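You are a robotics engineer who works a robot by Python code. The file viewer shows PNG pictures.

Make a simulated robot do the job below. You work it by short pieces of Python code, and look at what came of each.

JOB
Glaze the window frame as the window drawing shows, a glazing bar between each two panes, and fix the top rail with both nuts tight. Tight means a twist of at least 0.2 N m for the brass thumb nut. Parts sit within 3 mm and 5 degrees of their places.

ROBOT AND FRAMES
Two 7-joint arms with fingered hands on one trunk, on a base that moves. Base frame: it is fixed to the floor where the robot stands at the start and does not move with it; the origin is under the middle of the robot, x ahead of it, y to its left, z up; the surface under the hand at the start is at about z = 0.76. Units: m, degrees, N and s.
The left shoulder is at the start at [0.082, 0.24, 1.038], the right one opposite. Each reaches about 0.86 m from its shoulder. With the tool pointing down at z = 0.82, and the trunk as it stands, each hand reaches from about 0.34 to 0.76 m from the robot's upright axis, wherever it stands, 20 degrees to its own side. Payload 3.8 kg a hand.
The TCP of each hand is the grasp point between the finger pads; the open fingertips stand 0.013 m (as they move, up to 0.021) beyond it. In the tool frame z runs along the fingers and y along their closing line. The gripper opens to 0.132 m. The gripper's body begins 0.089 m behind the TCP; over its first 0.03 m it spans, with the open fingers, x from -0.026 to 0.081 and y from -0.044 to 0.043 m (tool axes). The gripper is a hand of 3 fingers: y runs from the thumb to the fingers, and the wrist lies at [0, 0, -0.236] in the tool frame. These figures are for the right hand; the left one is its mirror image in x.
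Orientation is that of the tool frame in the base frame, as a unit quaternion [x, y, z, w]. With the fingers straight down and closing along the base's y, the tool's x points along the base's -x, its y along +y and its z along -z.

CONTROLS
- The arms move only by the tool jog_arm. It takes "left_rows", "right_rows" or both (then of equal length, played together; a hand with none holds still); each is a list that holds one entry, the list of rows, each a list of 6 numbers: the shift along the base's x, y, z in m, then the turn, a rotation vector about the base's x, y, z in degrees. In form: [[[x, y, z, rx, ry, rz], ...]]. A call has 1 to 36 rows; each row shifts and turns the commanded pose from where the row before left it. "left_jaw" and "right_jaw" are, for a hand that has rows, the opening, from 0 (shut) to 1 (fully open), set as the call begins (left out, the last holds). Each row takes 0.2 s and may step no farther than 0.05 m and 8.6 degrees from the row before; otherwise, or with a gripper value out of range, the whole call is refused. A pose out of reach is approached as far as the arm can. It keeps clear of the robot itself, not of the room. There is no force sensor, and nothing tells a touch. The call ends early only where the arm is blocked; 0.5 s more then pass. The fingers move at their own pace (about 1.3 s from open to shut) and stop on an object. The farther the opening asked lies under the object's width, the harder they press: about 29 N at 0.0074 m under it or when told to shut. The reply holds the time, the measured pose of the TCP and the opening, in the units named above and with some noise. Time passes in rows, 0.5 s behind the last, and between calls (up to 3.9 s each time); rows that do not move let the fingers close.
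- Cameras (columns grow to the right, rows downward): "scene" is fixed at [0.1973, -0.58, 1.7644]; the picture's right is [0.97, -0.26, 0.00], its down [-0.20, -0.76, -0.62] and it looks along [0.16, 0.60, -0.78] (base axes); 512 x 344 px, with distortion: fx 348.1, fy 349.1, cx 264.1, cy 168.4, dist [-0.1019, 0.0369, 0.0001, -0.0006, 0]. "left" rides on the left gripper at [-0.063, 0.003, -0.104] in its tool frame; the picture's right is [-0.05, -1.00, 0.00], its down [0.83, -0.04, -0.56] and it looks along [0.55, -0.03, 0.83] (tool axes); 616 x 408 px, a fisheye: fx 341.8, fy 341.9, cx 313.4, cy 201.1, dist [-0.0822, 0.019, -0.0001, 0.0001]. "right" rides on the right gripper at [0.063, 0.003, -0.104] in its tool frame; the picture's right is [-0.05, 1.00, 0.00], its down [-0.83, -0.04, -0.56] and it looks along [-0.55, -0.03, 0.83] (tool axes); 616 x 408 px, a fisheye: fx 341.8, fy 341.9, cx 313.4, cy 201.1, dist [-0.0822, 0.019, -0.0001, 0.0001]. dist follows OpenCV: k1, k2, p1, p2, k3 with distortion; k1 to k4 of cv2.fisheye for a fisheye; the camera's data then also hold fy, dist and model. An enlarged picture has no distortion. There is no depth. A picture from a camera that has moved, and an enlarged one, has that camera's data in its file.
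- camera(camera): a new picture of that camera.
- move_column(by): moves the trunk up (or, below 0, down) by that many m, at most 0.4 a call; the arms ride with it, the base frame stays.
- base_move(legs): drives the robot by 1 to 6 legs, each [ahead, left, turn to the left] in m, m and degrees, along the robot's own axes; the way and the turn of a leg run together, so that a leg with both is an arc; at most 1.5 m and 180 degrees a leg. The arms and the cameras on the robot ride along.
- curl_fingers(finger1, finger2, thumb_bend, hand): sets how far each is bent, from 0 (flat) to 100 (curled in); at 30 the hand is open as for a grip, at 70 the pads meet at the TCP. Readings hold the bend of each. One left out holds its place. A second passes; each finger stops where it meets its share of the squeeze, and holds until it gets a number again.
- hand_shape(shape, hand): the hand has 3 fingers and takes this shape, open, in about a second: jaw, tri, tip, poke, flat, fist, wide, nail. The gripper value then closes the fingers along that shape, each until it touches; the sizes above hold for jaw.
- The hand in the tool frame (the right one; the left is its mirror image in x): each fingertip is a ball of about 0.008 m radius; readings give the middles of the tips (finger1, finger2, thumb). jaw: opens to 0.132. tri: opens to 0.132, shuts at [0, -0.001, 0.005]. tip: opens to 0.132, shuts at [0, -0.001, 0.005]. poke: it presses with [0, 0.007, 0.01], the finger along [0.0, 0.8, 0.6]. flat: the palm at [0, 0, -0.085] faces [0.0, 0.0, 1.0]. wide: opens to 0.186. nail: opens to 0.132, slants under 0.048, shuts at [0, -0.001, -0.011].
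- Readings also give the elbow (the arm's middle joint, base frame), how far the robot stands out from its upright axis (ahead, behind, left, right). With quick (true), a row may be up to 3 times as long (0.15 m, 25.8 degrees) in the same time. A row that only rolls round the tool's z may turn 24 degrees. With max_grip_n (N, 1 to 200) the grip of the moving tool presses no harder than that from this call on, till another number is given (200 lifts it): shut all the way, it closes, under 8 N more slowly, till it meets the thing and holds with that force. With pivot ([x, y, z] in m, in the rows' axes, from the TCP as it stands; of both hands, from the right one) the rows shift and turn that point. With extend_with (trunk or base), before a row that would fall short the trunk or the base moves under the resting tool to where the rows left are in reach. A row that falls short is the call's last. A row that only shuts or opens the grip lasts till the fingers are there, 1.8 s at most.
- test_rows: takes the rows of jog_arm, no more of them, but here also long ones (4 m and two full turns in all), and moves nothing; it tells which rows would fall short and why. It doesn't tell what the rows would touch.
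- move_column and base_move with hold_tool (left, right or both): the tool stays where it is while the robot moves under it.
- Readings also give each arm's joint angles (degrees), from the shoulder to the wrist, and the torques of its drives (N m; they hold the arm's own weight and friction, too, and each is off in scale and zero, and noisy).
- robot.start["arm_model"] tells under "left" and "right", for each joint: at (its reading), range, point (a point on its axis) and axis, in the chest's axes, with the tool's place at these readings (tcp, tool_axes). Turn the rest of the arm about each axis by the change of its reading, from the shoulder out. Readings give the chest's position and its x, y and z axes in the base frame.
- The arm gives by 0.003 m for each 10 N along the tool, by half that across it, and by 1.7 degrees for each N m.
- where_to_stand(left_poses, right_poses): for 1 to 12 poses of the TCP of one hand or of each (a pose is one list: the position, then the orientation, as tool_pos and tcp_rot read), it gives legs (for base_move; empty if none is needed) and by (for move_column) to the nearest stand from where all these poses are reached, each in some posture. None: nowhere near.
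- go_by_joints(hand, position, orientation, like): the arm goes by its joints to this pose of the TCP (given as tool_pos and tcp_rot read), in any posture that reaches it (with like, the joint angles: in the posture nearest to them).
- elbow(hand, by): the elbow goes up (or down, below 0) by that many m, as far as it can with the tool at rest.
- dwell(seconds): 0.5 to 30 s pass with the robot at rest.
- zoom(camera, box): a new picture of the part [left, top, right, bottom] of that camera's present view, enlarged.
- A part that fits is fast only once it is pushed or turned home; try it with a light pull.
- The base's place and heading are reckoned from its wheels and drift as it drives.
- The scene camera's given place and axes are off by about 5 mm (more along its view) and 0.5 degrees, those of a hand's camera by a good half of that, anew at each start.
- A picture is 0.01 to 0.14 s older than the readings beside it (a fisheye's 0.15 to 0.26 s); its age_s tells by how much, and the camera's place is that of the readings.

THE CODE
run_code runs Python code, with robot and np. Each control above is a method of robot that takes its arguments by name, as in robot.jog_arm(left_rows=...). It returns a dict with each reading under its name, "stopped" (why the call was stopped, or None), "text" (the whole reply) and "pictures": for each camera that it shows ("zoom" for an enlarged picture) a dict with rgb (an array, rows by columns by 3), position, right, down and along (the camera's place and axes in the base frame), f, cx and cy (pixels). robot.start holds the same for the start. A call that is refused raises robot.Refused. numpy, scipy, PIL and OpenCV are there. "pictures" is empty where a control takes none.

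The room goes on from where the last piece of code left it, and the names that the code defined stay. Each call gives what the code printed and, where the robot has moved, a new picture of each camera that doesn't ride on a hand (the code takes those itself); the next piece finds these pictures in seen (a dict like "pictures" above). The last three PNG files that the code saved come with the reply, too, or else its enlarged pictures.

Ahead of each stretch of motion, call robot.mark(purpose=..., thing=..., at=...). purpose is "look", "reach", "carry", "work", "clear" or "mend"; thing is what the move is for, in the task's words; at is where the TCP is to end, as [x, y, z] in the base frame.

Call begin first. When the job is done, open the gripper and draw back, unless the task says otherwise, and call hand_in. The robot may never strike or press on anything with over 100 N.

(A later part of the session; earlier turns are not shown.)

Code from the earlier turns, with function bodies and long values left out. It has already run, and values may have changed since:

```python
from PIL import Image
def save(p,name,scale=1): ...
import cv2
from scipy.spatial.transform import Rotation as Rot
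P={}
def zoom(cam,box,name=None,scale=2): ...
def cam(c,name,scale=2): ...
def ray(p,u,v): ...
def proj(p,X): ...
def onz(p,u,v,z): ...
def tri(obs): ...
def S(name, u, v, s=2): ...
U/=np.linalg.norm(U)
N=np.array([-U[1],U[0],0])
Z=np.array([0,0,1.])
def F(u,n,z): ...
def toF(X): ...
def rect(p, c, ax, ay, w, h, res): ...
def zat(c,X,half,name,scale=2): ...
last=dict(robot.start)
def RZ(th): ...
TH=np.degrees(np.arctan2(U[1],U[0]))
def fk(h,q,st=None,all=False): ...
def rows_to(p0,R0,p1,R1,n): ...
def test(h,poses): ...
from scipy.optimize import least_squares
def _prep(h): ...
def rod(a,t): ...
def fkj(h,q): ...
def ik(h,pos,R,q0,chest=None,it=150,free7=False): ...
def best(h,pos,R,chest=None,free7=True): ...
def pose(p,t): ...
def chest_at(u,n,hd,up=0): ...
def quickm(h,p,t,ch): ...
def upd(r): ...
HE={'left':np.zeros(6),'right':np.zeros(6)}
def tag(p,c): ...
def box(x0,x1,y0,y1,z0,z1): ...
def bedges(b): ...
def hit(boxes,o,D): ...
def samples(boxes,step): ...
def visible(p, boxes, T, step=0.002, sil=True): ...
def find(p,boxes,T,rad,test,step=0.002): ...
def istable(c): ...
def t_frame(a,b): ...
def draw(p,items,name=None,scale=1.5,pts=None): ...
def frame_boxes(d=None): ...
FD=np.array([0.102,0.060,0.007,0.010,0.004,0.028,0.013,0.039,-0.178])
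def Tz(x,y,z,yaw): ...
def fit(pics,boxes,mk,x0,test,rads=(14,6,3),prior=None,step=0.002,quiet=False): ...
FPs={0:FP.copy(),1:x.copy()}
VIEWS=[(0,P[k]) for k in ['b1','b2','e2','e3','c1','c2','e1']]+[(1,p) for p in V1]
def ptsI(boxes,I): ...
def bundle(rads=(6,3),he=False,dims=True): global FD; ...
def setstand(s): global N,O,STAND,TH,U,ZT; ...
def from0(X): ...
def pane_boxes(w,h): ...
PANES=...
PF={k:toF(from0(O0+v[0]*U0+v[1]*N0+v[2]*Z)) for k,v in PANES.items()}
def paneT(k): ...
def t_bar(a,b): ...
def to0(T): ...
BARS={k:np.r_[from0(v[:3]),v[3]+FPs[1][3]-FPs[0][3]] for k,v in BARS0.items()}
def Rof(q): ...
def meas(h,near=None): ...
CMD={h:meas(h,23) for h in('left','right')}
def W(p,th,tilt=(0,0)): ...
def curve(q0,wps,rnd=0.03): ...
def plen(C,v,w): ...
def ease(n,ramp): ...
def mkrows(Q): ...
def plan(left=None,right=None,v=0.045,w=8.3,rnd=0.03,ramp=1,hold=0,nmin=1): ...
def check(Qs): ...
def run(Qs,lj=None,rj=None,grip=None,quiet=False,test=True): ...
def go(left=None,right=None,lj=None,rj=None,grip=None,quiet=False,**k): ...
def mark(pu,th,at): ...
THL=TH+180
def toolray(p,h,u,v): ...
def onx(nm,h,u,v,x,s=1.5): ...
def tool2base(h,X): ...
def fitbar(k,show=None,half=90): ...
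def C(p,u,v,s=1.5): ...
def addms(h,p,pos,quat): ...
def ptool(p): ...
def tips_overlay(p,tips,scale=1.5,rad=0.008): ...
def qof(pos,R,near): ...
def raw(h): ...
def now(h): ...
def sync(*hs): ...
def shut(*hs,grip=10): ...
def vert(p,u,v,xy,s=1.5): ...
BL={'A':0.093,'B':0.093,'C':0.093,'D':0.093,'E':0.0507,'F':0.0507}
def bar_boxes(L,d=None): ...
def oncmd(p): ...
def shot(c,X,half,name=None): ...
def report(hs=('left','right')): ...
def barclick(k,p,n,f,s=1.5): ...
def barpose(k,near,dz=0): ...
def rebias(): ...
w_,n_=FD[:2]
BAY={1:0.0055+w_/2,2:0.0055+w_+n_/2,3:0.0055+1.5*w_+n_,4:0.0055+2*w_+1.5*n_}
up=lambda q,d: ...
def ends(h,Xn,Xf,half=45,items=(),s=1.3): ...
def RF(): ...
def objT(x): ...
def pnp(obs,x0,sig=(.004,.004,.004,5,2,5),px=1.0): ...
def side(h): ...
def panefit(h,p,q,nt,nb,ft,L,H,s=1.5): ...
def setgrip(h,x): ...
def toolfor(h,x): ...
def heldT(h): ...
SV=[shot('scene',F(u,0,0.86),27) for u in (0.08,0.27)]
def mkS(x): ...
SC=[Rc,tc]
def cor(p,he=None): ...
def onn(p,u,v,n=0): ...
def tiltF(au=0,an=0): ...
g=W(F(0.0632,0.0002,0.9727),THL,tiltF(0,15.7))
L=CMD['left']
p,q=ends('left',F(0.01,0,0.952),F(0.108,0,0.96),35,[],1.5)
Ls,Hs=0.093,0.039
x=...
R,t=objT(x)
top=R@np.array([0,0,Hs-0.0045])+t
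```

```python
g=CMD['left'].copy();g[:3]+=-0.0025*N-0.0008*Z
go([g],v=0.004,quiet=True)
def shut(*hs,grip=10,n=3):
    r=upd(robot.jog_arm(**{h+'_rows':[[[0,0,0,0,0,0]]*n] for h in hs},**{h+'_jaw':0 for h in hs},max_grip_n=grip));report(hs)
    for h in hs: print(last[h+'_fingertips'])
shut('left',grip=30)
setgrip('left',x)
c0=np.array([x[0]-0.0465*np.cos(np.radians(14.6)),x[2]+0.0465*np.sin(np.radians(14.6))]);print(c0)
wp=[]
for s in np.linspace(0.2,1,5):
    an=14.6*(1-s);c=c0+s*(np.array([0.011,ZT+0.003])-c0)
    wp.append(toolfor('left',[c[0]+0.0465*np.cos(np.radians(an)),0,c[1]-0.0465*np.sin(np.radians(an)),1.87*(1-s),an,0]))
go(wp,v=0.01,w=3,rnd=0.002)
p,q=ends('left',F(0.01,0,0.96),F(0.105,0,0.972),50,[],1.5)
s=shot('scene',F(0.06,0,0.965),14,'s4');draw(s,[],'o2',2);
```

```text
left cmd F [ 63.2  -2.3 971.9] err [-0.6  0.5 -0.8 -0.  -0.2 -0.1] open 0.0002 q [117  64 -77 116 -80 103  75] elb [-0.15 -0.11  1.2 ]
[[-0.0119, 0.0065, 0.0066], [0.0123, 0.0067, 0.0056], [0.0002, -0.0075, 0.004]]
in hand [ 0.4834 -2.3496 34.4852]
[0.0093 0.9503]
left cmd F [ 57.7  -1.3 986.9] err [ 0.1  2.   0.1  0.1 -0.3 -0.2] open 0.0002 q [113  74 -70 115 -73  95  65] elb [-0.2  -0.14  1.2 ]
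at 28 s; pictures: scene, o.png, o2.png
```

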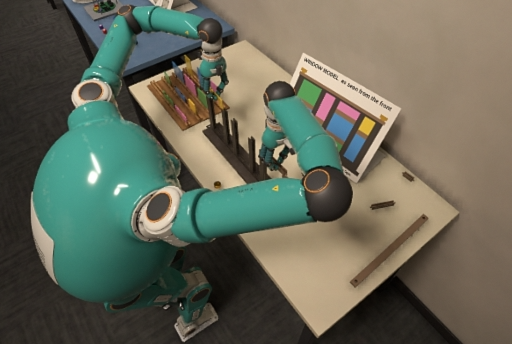

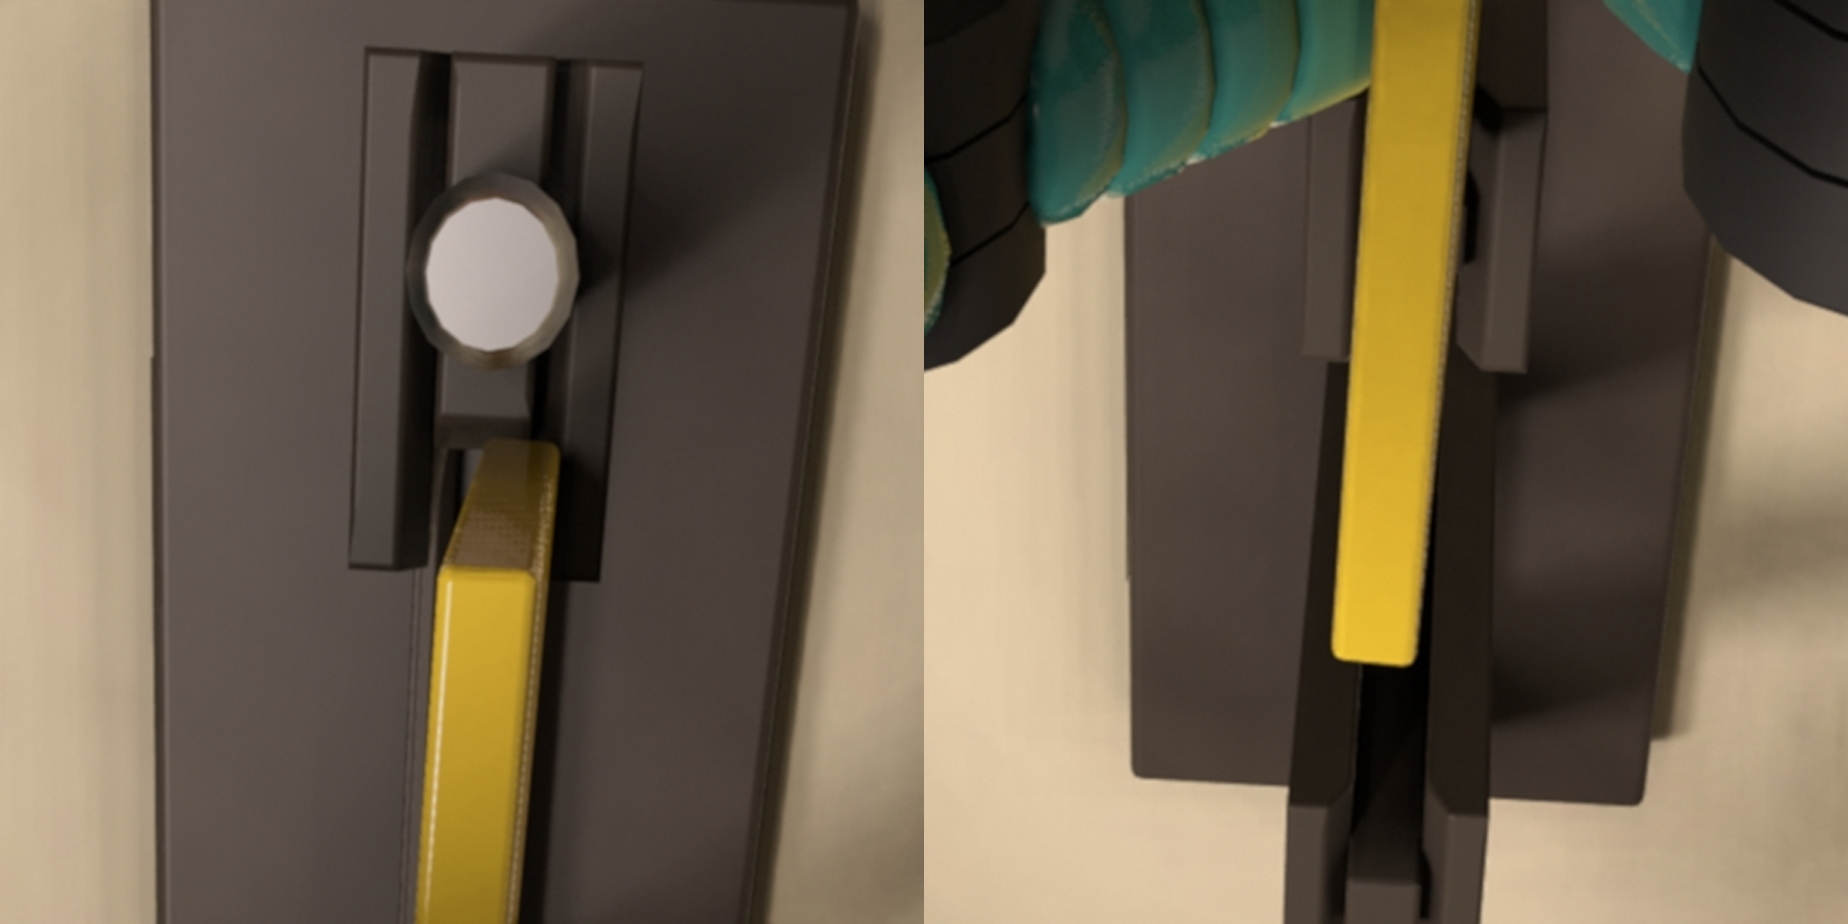

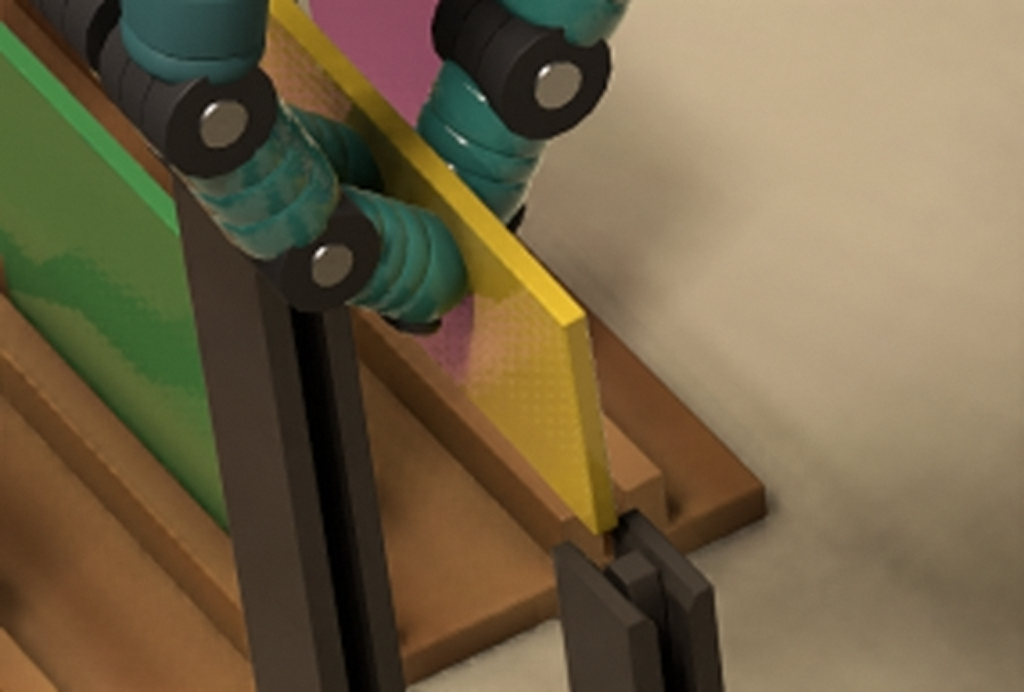

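```python
PC=np.cumsum([0.0055,w_,n_,w_,n_]);PW=0.01003
def PCORN(i,su,sn): # post i (1..5), su=-1 left/+1 right, sn=-1 front/+1 back
    return np.array([PC[i-1]+su*(PW+(0.004 if (i,su) in((1,-1),(5,1)) else 0)),sn*0.007,ZT])
def moved(p,c,d):
    R=Rot.from_rotvec(np.radians(d[3:])).as_matrix();q=dict(p);q['position']=c+R@(p['position']-c)+d[:3]
    for k in('right','down','along'): q[k]=R@p[k]
    return q
def joint(h,fo,oo,so,x0,sig,dim=None):
    # fo: frame corners in hand pictures; oo: part's points in hand pictures; so: part's points in fixed pictures
    c=CMD[h][:3].copy();x0=np.array(x0,float);ds=np.array([.002,.002,.002,.15,.15,.15])
    def f(y):
        x,d,e=y[:6],y[6:12],y[12];R,t=objT(x);pt=lambda X:np.array(X)+([0,0,e] if X[2]>0.02 else 0)
        r=[(proj(moved(p,c,d),F(*X))-[u,v])/1.0 for X,(p,u,v) in fo]+[(proj(moved(p,c,d),R@pt(X)+t)-[u,v])/1.0 for X,(p,u,v) in oo]+[(proj(p,R@pt(X)+t)-[u,v])/0.6 for X,(p,u,v) in so]
        return np.concatenate(r+[(x-x0)/sig,d/ds,[e/(dim or 1e-6)]])
    s=least_squares(f,np.r_[x0,np.zeros(7)],x_scale='jac');k=np.array([1e3,1e3,1e3,1,1,1]);y=s.x
    sd=np.sqrt(np.diag(np.linalg.inv(s.jac.T@s.jac)))
    print('part',np.round(y[:6]*k,2),'+-',np.round(sd[:6]*k,2),'dH',round(y[12]*1e3,2),'\nhand off',np.round(np.r_[y[6:9]@U,y[6:9]@N,y[8],y[9:12]]*k,2),'res',np.round(s.fun[:-13],1))
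    return y[:6]
fo=[(PCORN(1,1,-1),C(p,349,567)),(PCORN(1,1,1),C(p,599,581)),(PCORN(1,-1,-1),C(p,365,47)),(PCORN(1,-1,1),C(p,643,62)),
    (PCORN(2,1,-1),C(q,1304-924,357)),(PCORN(2,1,1),C(q,1527-924,372)),(PCORN(2,-1,1),C(q,1548-924,108)),(PCORN(3,-1,-1),C(q,1288-924,802)),(PCORN(3,-1,1),C(q,1488-924,815))]
e=0.0465
oo=[([-e,0,Hs],C(p,489,569)),([-e,0,0],C(p,522,442)),([e,0,Hs],C(q,1374-924,662))]
so=[([e,0,Hs],C(s,576,321,2)),([e,0,0],C(s,607.5,530,2))]
x=joint('left',fo,oo,so,[0.0575,0,0.952,0,0,0],np.array([.003,.003,.003,8,3,5]),0.002)
```

```text
part [ 54.84   1.37 952.24   2.13   1.42  -0.99] +- [0.08 0.08 0.24 0.18 0.14 0.06] dH -0.35 
hand off [-0.88  0.31 -0.88  0.4   0.38 -0.12] res [-0.3  1.5  0.6  1.4 -0.4 -0.3  0.3 -0.3 -1.8 -0.1 -0.5 -1.1  0.1  0.4 -0.2 -0.9  0.8 -1.4 -0.2 -1.   0.4 -0.3  1.   1.9 -0.5  3.5 -1.   0. ]
at 28 s; pictures: none, as the robot has not moved
```

```python
setgrip('left',x)
a=toolfor('left',[BAY[1],0,ZT+0.0015,0,0,0])
mark('work','short yellow pane into bay 1',a)
go([a],v=0.004,w=2,hold=1)
def view3(h,bay,L,zn,zf,zs,half=50,sh=12):
    e=side(h)*L/2
    p=shot(h,F(BAY[bay]+e*1.05,0,zn),half);q=shot(h,F(BAY[bay]-e,0,zf),half);s=shot('scene',F(BAY[bay]+L/2-0.005,0,zs),sh)
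    b=cv2.resize(s['rgb'],None,fx=2,fy=2,interpolation=cv2.INTER_CUBIC)[:,204:820]
    b=np.pad(b,((0,max(0,616-b.shape[0])),(0,0),(0,0)))[38:654]
    Image.fromarray(np.hstack([p['rgb'],q['rgb'],b])).save('o.png');return p,q,s
def Cn(u,v): return C(p,u,v,1)
def Cf(u,v): return C(q,u-616,v,1)
def Cs(u,v): return C(s,u-1232+204,v+38,2)
p,q,s=view3('left',1,0.093,0.955,0.972,0.965)
```

```text
in hand [-2.188  -3.7041 34.5975]
left cmd F [ 58.8  -1.3 985.6] err [-1.1  1.4 -0.5  0.1 -0.  -0. ] open 0.0002 q [112  74 -70 113 -71  95  65] elb [-0.2  -0.14  1.19]
at 29 s; pictures: scene, o.png
```

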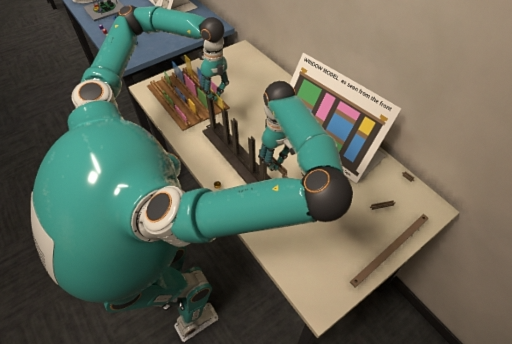

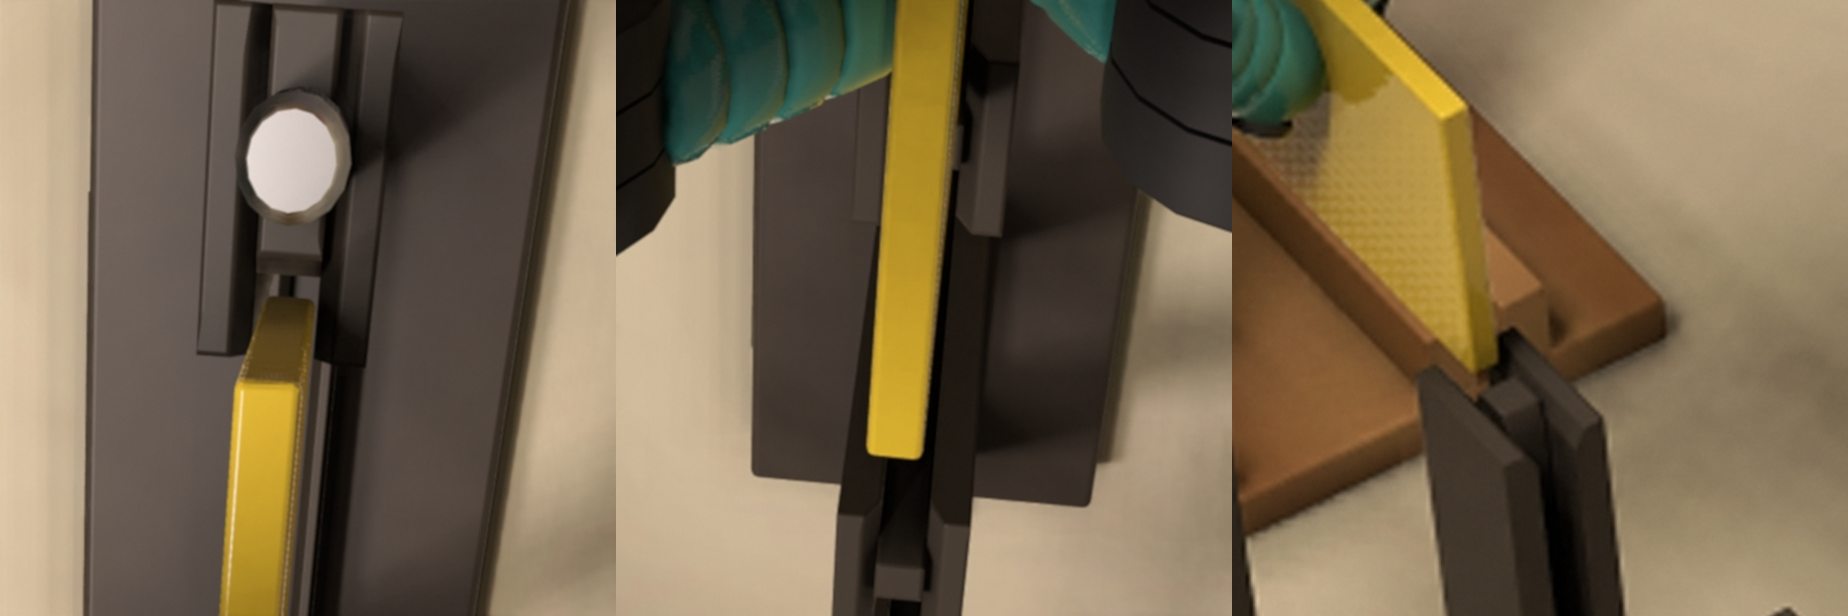

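```python
fo=[(PCORN(1,1,-1),Cn(197,353)),(PCORN(1,1,1),Cn(367,366)),(PCORN(1,-1,-1),Cn(216,1)),(PCORN(1,-1,1),Cn(404,14)),
    (PCORN(2,1,-1),Cf(854,222)),(PCORN(2,1,1),Cf(1002,237)),(PCORN(2,-1,1),Cf(1019,63)),(PCORN(3,-1,-1),Cf(838,514)),(PCORN(3,-1,1),Cf(971,525))]
oo=[([-e,0,Hs],Cn(268,381)),([-e,0,0],Cn(291,297)),([e,0,Hs],Cf(894,458))]
so=[([e,0,Hs],Cs(1457,113)),([e,0,0],Cs(1488,367))]
x=joint('left',fo,oo,so,[0.0575,0,0.952,0,0,0],np.array([.003,.003,.003,8,3,5]),0.002)
```

```text
part [ 57.21   0.25 950.51   0.17  -0.14  -0.15] +- [0.08 0.08 0.21 0.17 0.14 0.05] dH 0.83 
hand off [-0.63  0.48  0.31  0.12  0.13 -0.24] res [ 0.8  1.2 -0.4  1.3 -0.4 -1.6  0.1 -1.2 -2.2 -0.4  0.  -1.   1.4 -0.4 -0.7 -0.3  0.2  2.1 -0.4  0.8  0.4  0.8  0.9 -1.1 -1.7 -1.6 -0.8  0.2]
at 29 s; pictures: none, as the robot has not moved
```

```python
x[3:]=0;setgrip('left',x)
a=toolfor('left',[BAY[1],0,ZT-0.001,0,0,0])
go([a,up(a,-0.013)],v=0.005,rnd=0.001)
p,q,s=view3('left',1,0.093,0.955,0.965,0.955)
```

```text
in hand [-1.7404 -3.9767 34.9198]
left cmd F [ 58.3  -1.5 970.5] err [-0.9  1.6 -0.7  0.1 -0.  -0. ] open 0.0002 q [110  74 -71 114 -73  94  65] elb [-0.2  -0.14  1.19]
at 30 s; pictures: scene, o.png
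```

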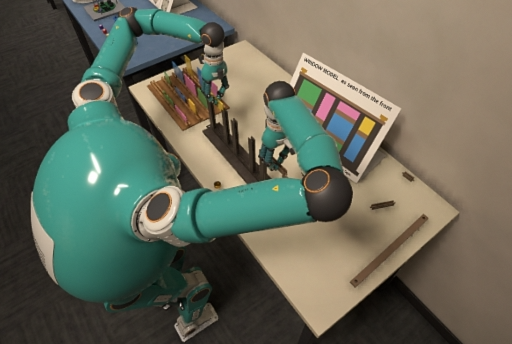

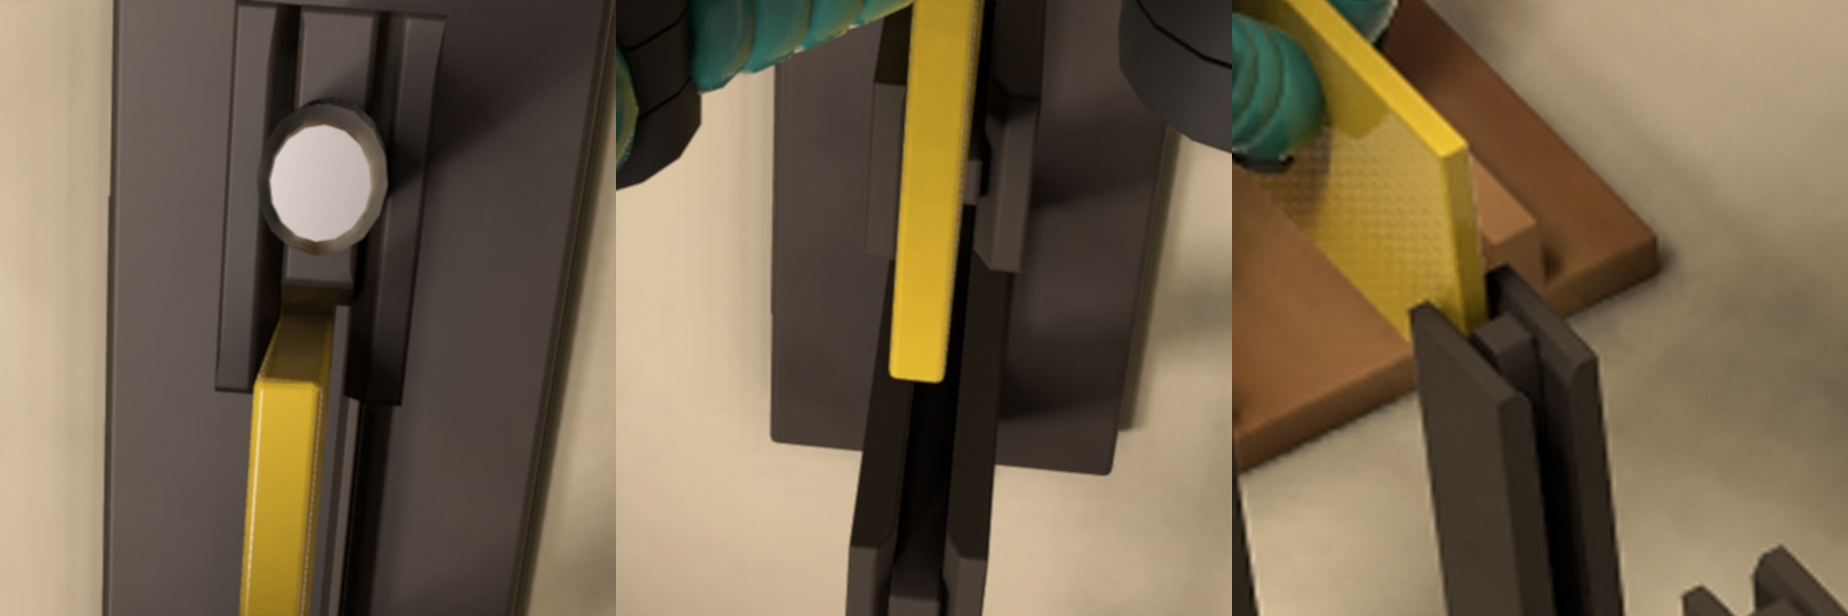

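```python
b=CMD['left'].copy();b[2]=0.883
go([b],v=0.014)
def sview(X,half=30,s=2,items=()): 
    s_=shot('scene',X,half,'s4');draw(s_,items,'o',s);return s_
def panebox(L,H): return [box(-L/2,L/2,-.002,.002,0,H)]
s=sview(F(0.06,0,0.86),25,2,[(panebox(.093,.04),heldT('left'),(255,0,255))])
```

```text
left cmd F [ 58.3  -1.5 883. ] err [-0.6  1.5 -0.6  0.  -0.1 -0.1] open 0.0002 q [102  71 -76 116 -83  84  66] elb [-0.2  -0.13  1.15]
at 32 s; pictures: scene, o.png
```

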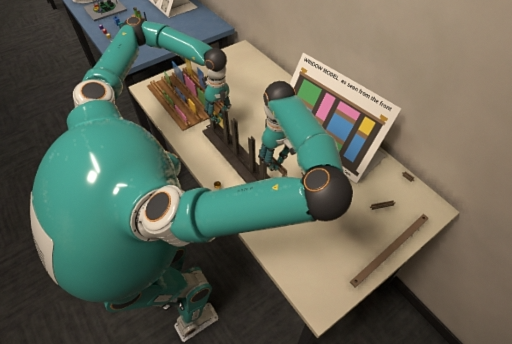

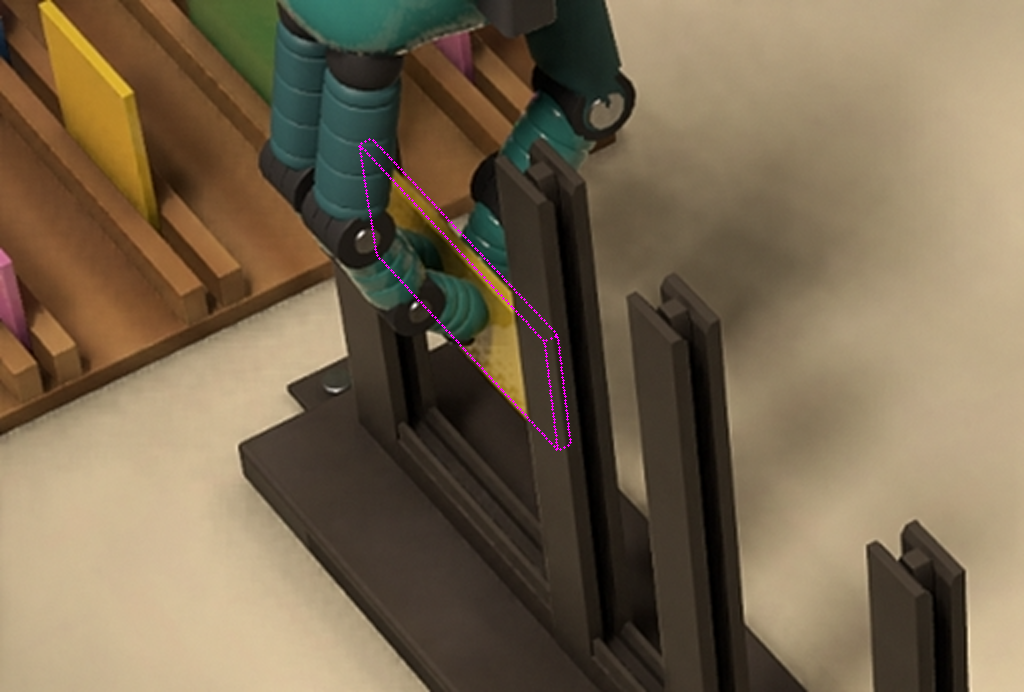

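```python
def letgo(h,to,n=2):
    upd(robot.jog_arm(**{h+'_rows':[[[0,0,0,0,0,0]]*n],h+'_jaw':float(to/0.132)}));print(h,'open',last[h+'_opening'])
mark('clear','short yellow pane',CMD['left'])
letgo('left',0.016)
s=sview(F(0.06,0,0.82),22,2)
pr=shot('right',tool2base('right',[0.04,0,0]),50);qr=shot('right',tool2base('right',[-0.04,0,0]),50)
Image.fromarray(np.hstack([pr['rgb'],qr['rgb']])).save('o2.png')
```

```text
left open 0.016
at 34 s; pictures: scene, o.png, o2.png
```

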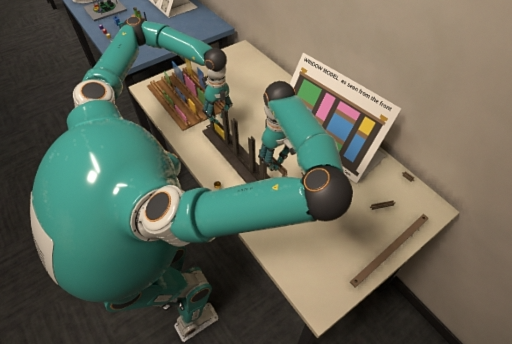

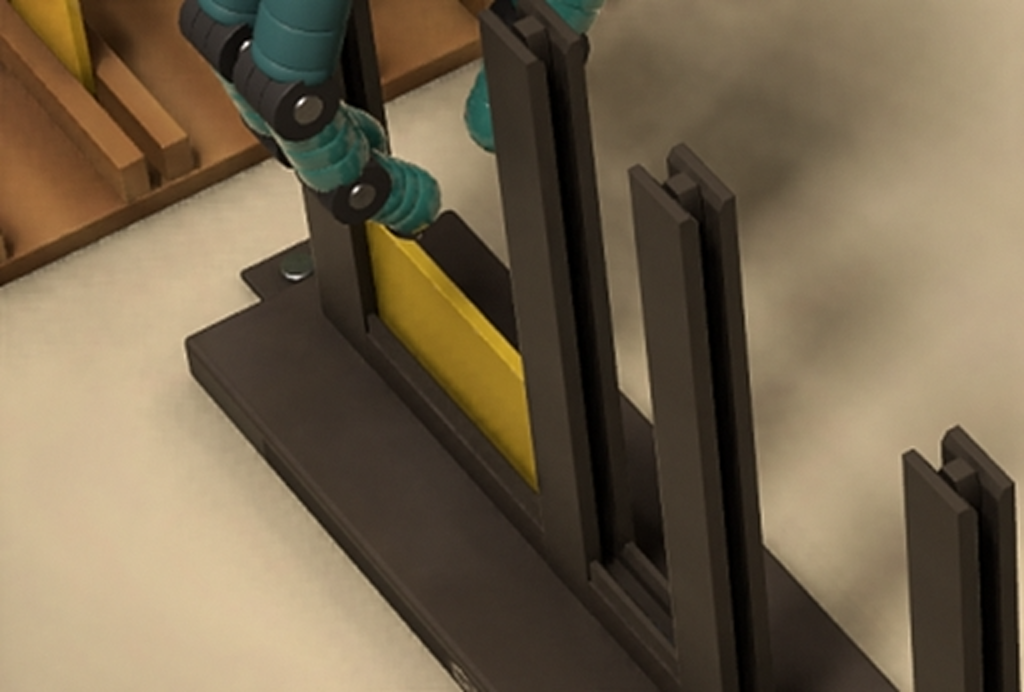

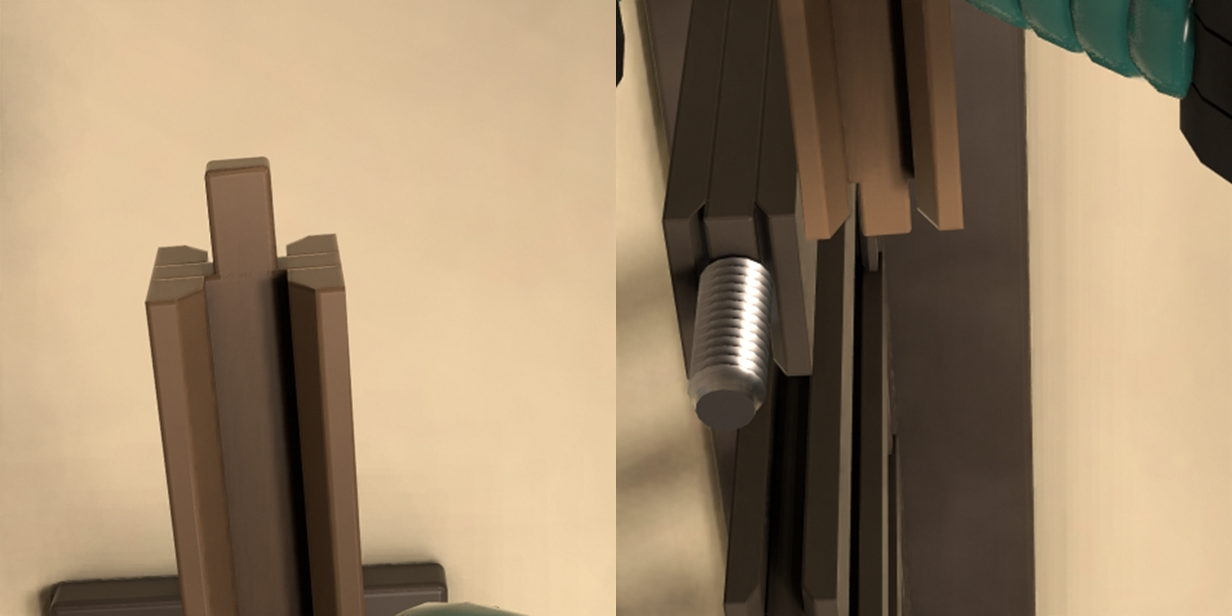

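```python
for uv in [(524,381),(420,262),(537,490),(383,318)]: print(onn(*C(s,*uv,2),-0.002))
def barpts(L,sd):
    # names: n/f near/far end, t/b top/bottom, l/r as in the picture (right hand, camera on the +u side if sd>0)
    a=L/2-0.006;l=sd
    return dict(ntl=[sd*a,l*.006,.008],ntr=[sd*a,-l*.006,.008],nbl=[sd*a,l*.006,-.008],nbr=[sd*a,-l*.006,-.008],nk=[sd*L/2,0,.002],
                ftl=[-sd*a,l*.006,.008],ftr=[-sd*a,-l*.006,.008],fk=[-sd*L/2,0,.002])
p,q=pr,qr;B_=barpts(0.093,1)
oo=[(B_['ntl'],Cn(146,302)),(B_['ntr'],Cn(345,289)),(B_['nbl'],Cn(158,248)),(B_['nbr'],Cn(337,234)),(B_['nk'],Cn(238,171)),(B_['ftl'],Cf(806,239)),(B_['ftr'],Cf(963,228)),(B_['fk'],Cf(887,233))]
x=pnp(oo,[*toF(CMD['right'][:3]-0.007*Z),0,0,0],sig=(.004,.004,.004,10,3,5));setgrip('right',x)
print('stud',toF(onz(*Cf(726,409),0.9675))*1000,[toF(onz(*Cf(*uv),ZT))*1000 for uv in [(664,219),(797,214),(812,375)]])
```

```text
[ 88.2091  -2.     823.2525]
[ 41.6483  -2.     825.4675]
[ 87.7115  -2.     784.8872]
[ 16.1488  -2.     785.5106]
pose [419.4  -17.11 986.49   1.76  -0.49   0.71] +- [0.06 0.03 0.17 0.21 0.16 0.04] res [ 0.1  1.8  0.4 -0.5  1.4 -0.4 -0.8 -0.1 -0.7 -1.   0.2 -0.6 -0.3 -0.8 -0.2  1.6]
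in hand [-0.6034 -2.8913 13.5138]
stud [330.1179   0.869  967.5   ] [array([339.6977,   7.7698, 949.3473]), array([339.629 ,  -6.4967, 949.3473]), array([314.8728,  -6.267 , 949.3473])]
at 34 s; pictures: none, as the robot has not moved
```

```python
def unc(p,u,v,s=1): return (p,(u+0.5)/s-0.5,(v+0.5)/s-0.5)
CL=[]  # (stand, picture, post corner, u, v)
def addcl(p,lst,s=1,du=0):
    for pc,u,v in lst: CL.append((STAND,p,pc,*unc(p,u-du,v,s)[1:]))
addcl(qr,[((5,1,1),664,219),((5,1,-1),797,214),((5,-1,-1),812,375)],1,616)
addcl(P['r4'],[((3,1,1),283,399),((3,1,-1),411,397),((3,-1,1),295,491),((3,-1,-1),417,487),((2,-1,1),334,724),((2,-1,-1),443,723)],1.3)
addcl(P['n_'],[((1,1,-1),349,567),((1,1,1),599,581),((1,-1,-1),365,47),((1,-1,1),643,62)],1.5)
addcl(P['f_'],[((2,1,-1),1304,357),((2,1,1),1527,372),((2,-1,1),1548,108),((3,-1,-1),1288,802),((3,-1,1),1488,815)],1.5,924)
VIEWS+=[(1,P['t2']),(1,P['f_']),(1,P['n_'])]
def bundle(rads=(6,3)):
    global FD
    st=sorted(FPs);FD0=FD.copy()
    key=lambda p:(p['cam'],tuple(np.round(p['position'],4)))
    for rad in rads:
        obs=[]
        for s,p in VIEWS:
            X,I,uv,nn=find(cor(p),frame_boxes(),Tz(*FPs[s]),rad,t_frame,0.005)
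            if len(X): obs.append((s,p,I,uv,nn))
        keys=sorted({key(o[1]) for o in obs}|{key(c[1]) for c in CL})
        x0=np.r_[FD,FPs[st[0]][2],np.concatenate([FPs[s][[0,1,3]] for s in st]),HE['left'],HE['right'],np.zeros(6*len(keys))];ns=10+3*len(st)
        def un(x): return x[:9],{s:np.array([x[10+3*i],x[11+3*i],x[9],x[12+3*i]]) for i,s in enumerate(st)},{'left':x[ns:ns+6],'right':x[ns+6:ns+12]},x[ns+12:].reshape(-1,6)
        def f(x):
            d,fp,h,nz=un(x);B=frame_boxes(d);r=[];pc=np.cumsum([0.0055,d[0],d[1],d[0],d[1]])
            for s,p,I,uv,nn in obs:
                R,t=Tz(*fp[s]);e=((proj(cor(p,h[p['cam']]+nz[keys.index(key(p))]),ptsI(B,I)@R.T+t).reshape(-1,2)-uv)*nn).sum(1)
                r.append(np.sign(e)*np.sqrt(np.log1p((e/0.7)**2))*0.5)
            for s,p,(i,su,sn),u,v in CL:
                R,t=Tz(*fp[s]);X=np.array([pc[i-1]+su*(d[3]+(d[4] if (i,su) in((1,-1),(5,1)) else 0)),sn*d[2],0])
                r.append((proj(cor(p,h[p['cam']]+nz[keys.index(key(p))]),R@X+t)-[u,v])/1.0)
            sg=np.r_[[0.0025]*3,[0.005]*3]
            return np.concatenate(r+[(d-FD0)/0.001,h['left']/sg,h['right']/sg,(nz/np.r_[[0.0008]*3,[0.002]*3]).ravel()])
        s=least_squares(f,x0,x_scale='jac',max_nfev=12);d,fp,h,nz=un(s.x);FD=d;FPs.update(fp);HE.update(h)
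    print('FD',FD*1000,'\nFP',FPs,'\nHE',{k:np.r_[v[:3]*1000,np.degrees(v[3:])] for k,v in HE.items()},'\nnoise',[k[0] for k in keys],np.round(np.c_[nz[:,:3]*1000,np.degrees(nz[:,3:])],2))
OLD=(FD.copy(),{k:v.copy() for k,v in FPs.items()},{k:v.copy() for k,v in HE.items()})
bundle((8,3))
```

```text
FD [ 101.7758   59.8354    6.9013    9.9542    3.8806   27.7054   10.8979   39.8173 -179.2699] 
FP {0: array([  0.2713,   0.4098,   0.9519, -69.0503]), 1: array([  0.2672,   0.415 ,   0.9519, -68.4952])} 
HE {'left': array([-0.0538,  0.4834, -0.2785,  0.2279, -0.0502, -0.0583]), 'right': array([ 1.6652,  0.126 ,  0.7622,  0.0651, -0.0756,  0.0779])} 
noise ['left', 'left', 'right', 'right', 'right', 'right', 'right'] [[-0.23  0.02 -0.07  0.2   0.02  0.06]
 [ 0.22  0.03  0.04 -0.17 -0.03 -0.07]
 [ 0.07  0.23 -0.16 -0.04  0.06 -0.  ]
 [ 0.23  0.57 -0.81 -0.05  0.02  0.06]
 [ 0.01 -0.35  0.01 -0.01  0.04 -0.09]
 [-0.37 -0.2   0.53  0.07 -0.   -0.06]
 [ 0.23 -0.24  0.5   0.04 -0.13  0.1 ]]
at 34 s; pictures: none, as the robot has not moved
```

```python
FD=np.array([0.102,0.060,0.007,0.010,0.004,0.028,0.0115,0.040,-0.180])
import re,inspect
def bundle2(rads=(4,3)):
    st=sorted(FPs);key=lambda p:(p['cam'],tuple(np.round(p['position'],4)));B=frame_boxes();pc=np.cumsum([0.0055,FD[0],FD[1],FD[0],FD[1]])
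    for rad in rads:
        obs=[]
        for s,p in VIEWS:
            X,I,uv,nn=find(cor(p),B,Tz(*FPs[s]),rad,t_frame,0.005)
            if len(X): obs.append((s,p,X,uv,nn))
        keys=sorted({key(o[1]) for o in obs}|{key(c[1]) for c in CL})
        x0=np.r_[FPs[st[0]][2],np.concatenate([FPs[s][[0,1,3]] for s in st]),HE['left'],HE['right'],np.zeros(6*len(keys))];ns=1+3*len(st)
        def un(x): return {s:np.array([x[1+3*i],x[2+3*i],x[0],x[3+3*i]]) for i,s in enumerate(st)},{'left':x[ns:ns+6],'right':x[ns+6:ns+12]},x[ns+12:].reshape(-1,6)
        def f(x):
            fp,h,nz=un(x);r=[]
            for s,p,X,uv,nn in obs:
                R,t=Tz(*fp[s]);e=((proj(cor(p,h[p['cam']]+nz[keys.index(key(p))]),X@R.T+t).reshape(-1,2)-uv)*nn).sum(1)
                r.append(np.sign(e)*np.sqrt(np.log1p((e/0.7)**2))*0.5)
            for s,p,(i,su,sn),u,v in CL:
                R,t=Tz(*fp[s]);X=np.array([pc[i-1]+su*(0.01+(0.004 if (i,su) in((1,-1),(5,1)) else 0)),sn*0.007,0])
                r.append((proj(cor(p,h[p['cam']]+nz[keys.index(key(p))]),R@X+t)-[u,v])/1.5)
            sg=np.r_[[0.0025]*3,[0.005]*3]
            return np.concatenate(r+[h['left']/sg,h['right']/sg,(nz/np.r_[[0.0008]*3,[0.002]*3]).ravel()])
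        s=least_squares(f,x0,x_scale='jac',max_nfev=12);fp,h,nz=un(s.x);FPs.update(fp);HE.update(h)
    print('FP',FPs,'\nHE',{k:np.r_[v[:3]*1000,np.degrees(v[3:])] for k,v in HE.items()},'\nnoise',[k[0] for k in keys],np.round(np.c_[nz[:,:3]*1000,np.degrees(nz[:,3:])],2))
bundle2()
Pb={k:F(*v) for k,v in PF.items()};zold=ZT
setstand(1);dz=ZT-zold;print(dz)
PF={k:toF(v)+[0,0,dz] for k,v in Pb.items()};ZTAB=0.7575+dz;ZB=ZTAB+0.008
for k in BARS: BARS[k][2]=ZB
w_,n_=0.102,0.060;PC=np.cumsum([0.0055,w_,n_,w_,n_]);PW=0.01;BAY={i+1:(PC[i]+PC[i+1])/2 for i in range(4)};THL=TH+180;THR=TH-180
def regscene():
    SVr=[dict(v,cam=None) for v in SV]
    x=fit(SVr,frame_boxes(),mkS,np.array([-0.0093,0.0017,0.0085,0.005,0.0005,-0.0044]),t_frame,rads=(8,4,3));print(x*1000)
    Rs,ts=mkS(x);Rc=RF().as_matrix()@Rs.T;SC[:]=[Rc,F(0,0,ZT)-Rc@ts]
regscene()
for uv in [(524,381),(420,262),(537,490),(383,318)]: print(onn(*C(s,*uv,2),-0.002))
LW,LN=0.0922,0.0502
for k in BL: BL[k]=LW if BL[k]>0.07 else LN
B_=barpts(LW,1)
oo=[(B_['ntl'],Cn(146,302)),(B_['ntr'],Cn(345,289)),(B_['nbl'],Cn(158,248)),(B_['nbr'],Cn(337,234)),(B_['nk'],Cn(238,171)),(B_['ftl'],Cf(806,239)),(B_['ftr'],Cf(963,228)),(B_['fk'],Cf(887,233))]
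x=pnp(oo,[*toF(CMD['right'][:3]-0.007*Z),0,0,0],sig=(.004,.004,.004,10,3,5));setgrip('right',x)
```

```text
FP {0: array([  0.2711,   0.411 ,   0.9507, -69.0506]), 1: array([  0.2664,   0.416 ,   0.9507, -68.5033])} 
HE {'left': array([-0.4831, -0.4343, -0.4119,  0.2415, -0.0567, -0.044 ]), 'right': array([ 2.4119, -0.2345,  0.065 ,  0.1229, -0.1186,  0.1196])} 
noise ['left', 'left', 'right', 'right', 'right', 'right', 'right'] [[-0.08 -0.47 -0.05  0.23  0.02  0.03]
 [ 0.03  0.43  0.01 -0.19 -0.03 -0.04]
 [ 0.13  0.4  -0.27 -0.03  0.07 -0.02]
 [ 0.07  0.77 -0.52 -0.06 -0.02  0.05]
 [ 0.15 -0.54  0.06  0.03  0.05 -0.07]
 [-0.28 -0.44  0.23  0.06 -0.01 -0.03]
 [ 0.17 -0.21  0.5   0.03 -0.11  0.09]]
0.0013533338478539658
n [344, 351] med px 0.15
[-8.1723 -0.9872 10.4582  7.4016  1.164  -2.791 ]
[ 87.7741  -2.     824.9169]
[ 41.4077  -2.     827.1584]
[ 87.3493  -2.     786.5922]
[ 16.0946  -2.     787.2681]
pose [420.92 -17.89 986.75   1.83  -0.39   0.63] +- [0.06 0.03 0.17 0.21 0.16 0.04] res [-0.6  1.8  1.  -0.6  1.   0.2 -0.3  0.4 -0.8 -1.5 -0.5 -0.8  0.3 -1.2 -0.2  1.8]
in hand [ 0.0378 -1.1362 13.247 ]
at 34 s; pictures: none, as the robot has not moved
```

```python
for k in PANES: PANES[k]=PANES[k][:3]+(LW if PANES[k][3]>0.07 else LN,PANES[k][4])
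def panehover(k,th,dz=0.045): return W(F(*PF[k])+dz*Z,th)
L=CMD['left'];a=panehover('greenS',THL);b=toolfor('right',[BAY[1],0,ZT+0.008+0.005,0,0,0])
mark('carry','glazing bar to bay 1; left hand to the short green pane',b)
go([up(L,0.125),W(F(-0.12,-0.06,1.0),THL),up(a,0.05),a],[W(F(0.3,-0.005,1.01),THR),up(b,0.03),b],rnd={'left':0.035,'right':0.025},ramp=2)
p,q,s=view3('right',1,LW,0.96,0.96,0.96,half=45,sh=14)
pl=shot('left',F(*PF['greenS']),110);draw(pl,[(pane_boxes(*PANES[k][3:]),paneT(k),(255,255,255)) for k in ('greenS','blueS')],'o2',1.3);
```

```text
left cmd F [-253.   -69.6  849.9] err [-0.8  1.5 -0.2  0.2 -0.1 -0.3] open 0.0161 q [ 85 113 -85 110 -78  64  13] elb [-0.29 -0.34  1.21]
right cmd F [ 56.5  -0.7 977. ] err [-1.  -0.5 -1.   0.2  0.  -0.2] open 0.0074 q [137   9 -91  60 -60  83  78] elb [ 0.34 -0.08  1.23]
at 37 s; pictures: scene, o.png, o2.png
```

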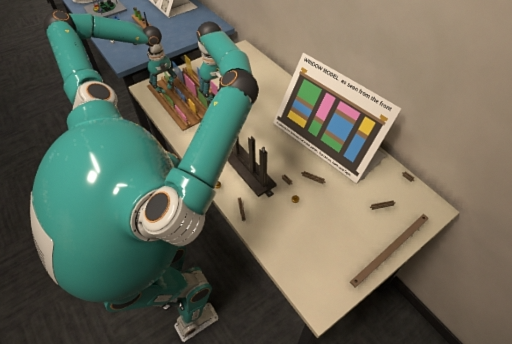

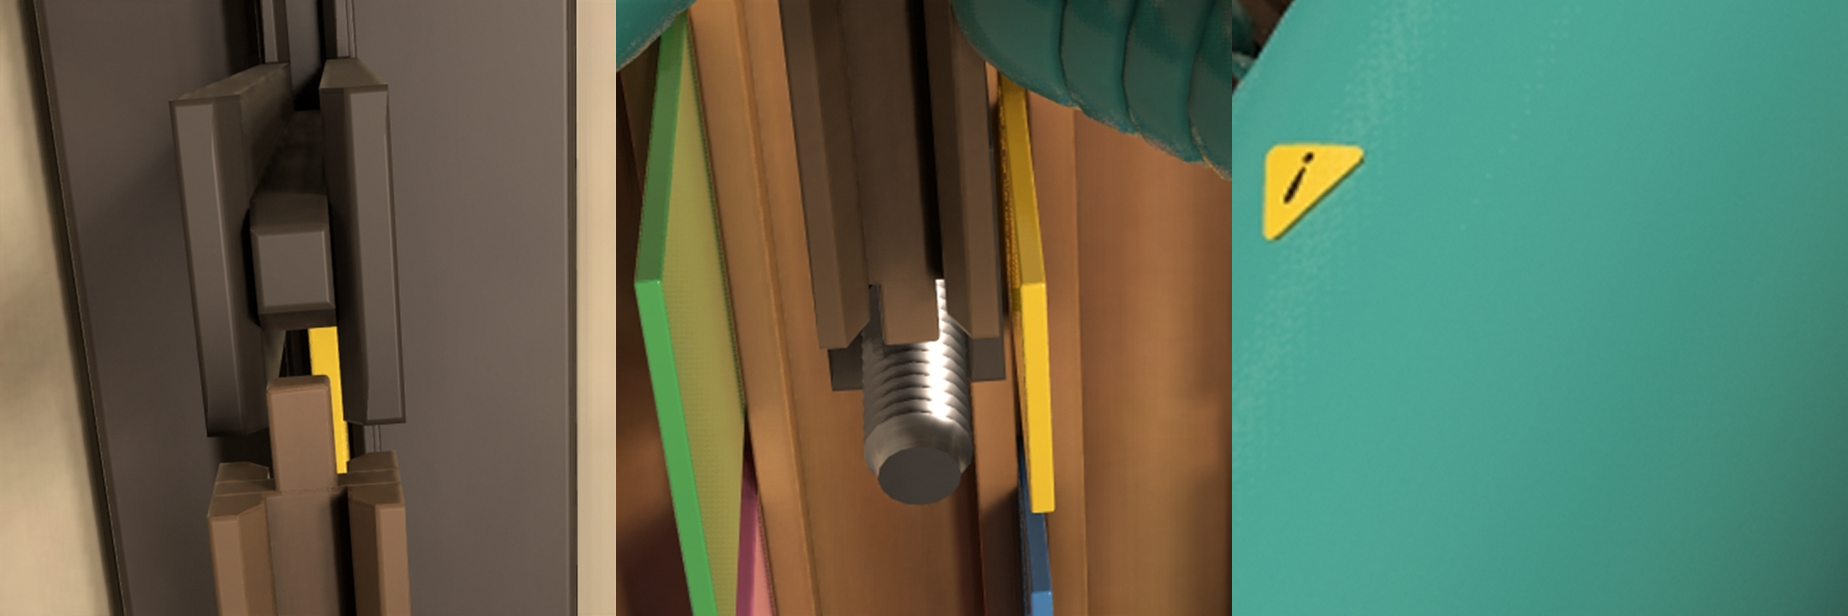

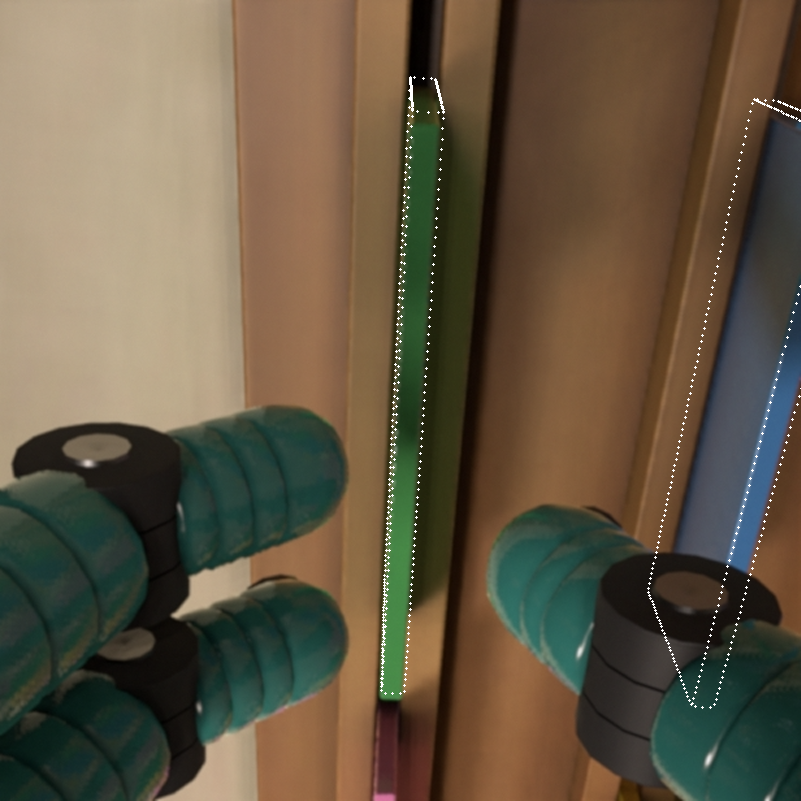

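```python
STUD={'L':np.array([0.0,0,0]),'R':np.array([0.335,0,0])}
fo=[(PCORN(2,1,1),Cn(171,101)),(PCORN(2,1,-1),Cn(387,85)),(PCORN(2,-1,1),Cn(207,436)),(PCORN(2,-1,-1),Cn(405,421)),(PCORN(1,-1,1),Cf(832,390)),(PCORN(1,-1,-1),Cf(1005,378))]
def baro(L,sd,n,f):
    B=barpts(L,sd);return [(B[k],Cn(*v)) for k,v in zip(('ntl','ntr','nbl','nbr','nk'),n) if v]+[(B[k],Cf(*v)) for k,v in zip(('ftl','ftr','fk'),f) if v]
SIG=np.array([.003,.003,.003,8,3,5])
x=joint('right',fo,baro(LW,1,[(208,517),(405,503),(219,464),(396,452),(300,386)],[(820,350),(1000,336),(912,343)]),[],[BAY[1],0,ZT+0.013,0,0,0],SIG)
print(BAY[1],ZT)
```

```text
part [ 56.5   -0.19 964.09   0.63  -0.01   0.03] +- [0.07 0.05 0.23 0.25 0.19 0.05] dH 0.0 
hand off [-0.08 -0.33  0.32 -0.15 -0.04  0.06] res [-1.5 -0.   0.5 -0.3  0.6  0.   0.6  0.7 -0.5 -0.6  0.5  0.1  0.1  0.8  1.1  0.   1.   0.2 -0.5 -0.9 -1.5 -0.1 -0.6 -1.4  0.3 -0.7  0.   2.1]
0.0565 0.950700643876018
at 37 s; pictures: none, as the robot has not moved
```

```python
setgrip('right',x)
def paneclick(k,p,n,f,s=1.3):
    z=PF[k][2];a=toF(onz(*C(p,*n,s),z));b=toF(onz(*C(p,*f,s),z));c=(a+b)/2
    print(k,np.round(c*1000,1),'len',round(np.linalg.norm(a-b)*1000,1),'moved',np.round((c-PF[k])*1000,1));PF[k]=c
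def panegrasp(k,th,d=0.0035):
    g=W(F(*PF[k])-d*Z,th);g[:3]+=Rof(g).apply([0,0.0013,0]);return g
paneclick('greenS',pl,(425,124),(390,700))
g=panegrasp('greenS',THL)
a=toolfor('right',[BAY[1],0,ZT+0.008+0.001,0,0,0])
mark('work','glazing bar into bay 1',up(a,-0.02))
go([up(g,0.02),g],[a,up(a,-0.019)],v={'left':0.015,'right':0.005},rnd=0.002)
def view2(h,bay,L,zn,zf,half=45):
    e=side(h)*L/2;p=shot(h,F(BAY[bay]+e*1.05,0,zn),half);q=shot(h,F(BAY[bay]-e,0,zf),half);return p,q
p,q=view2('right',1,LW,0.945,0.945);pl=shot('left',CMD['left'][:3],130)
Image.fromarray(np.hstack([p['rgb'],q['rgb'],pl['rgb']])).save('o.png')
```

```text
in hand [ 0.039  -0.9366 12.8671]
greenS [-251.5  -69.9  804.9] len 92.3 moved [ 1.5 -0.3  0. ]
left cmd F [-251.5  -71.2  801.4] err [-0.5  1.3 -0.4  0.3 -0.1 -0.3] open 0.0161 q [ 80 110 -87 108 -81  57  14] elb [-0.29 -0.32  1.19]
right cmd F [ 56.5  -0.4 953.6] err [-1.5 -1.5 -0.7 -0.1 -0.   0.1] open 0.0074 q [135   8 -92  60 -61  81  79] elb [ 0.34 -0.08  1.22]
at 38 s; pictures: scene, o.png
```

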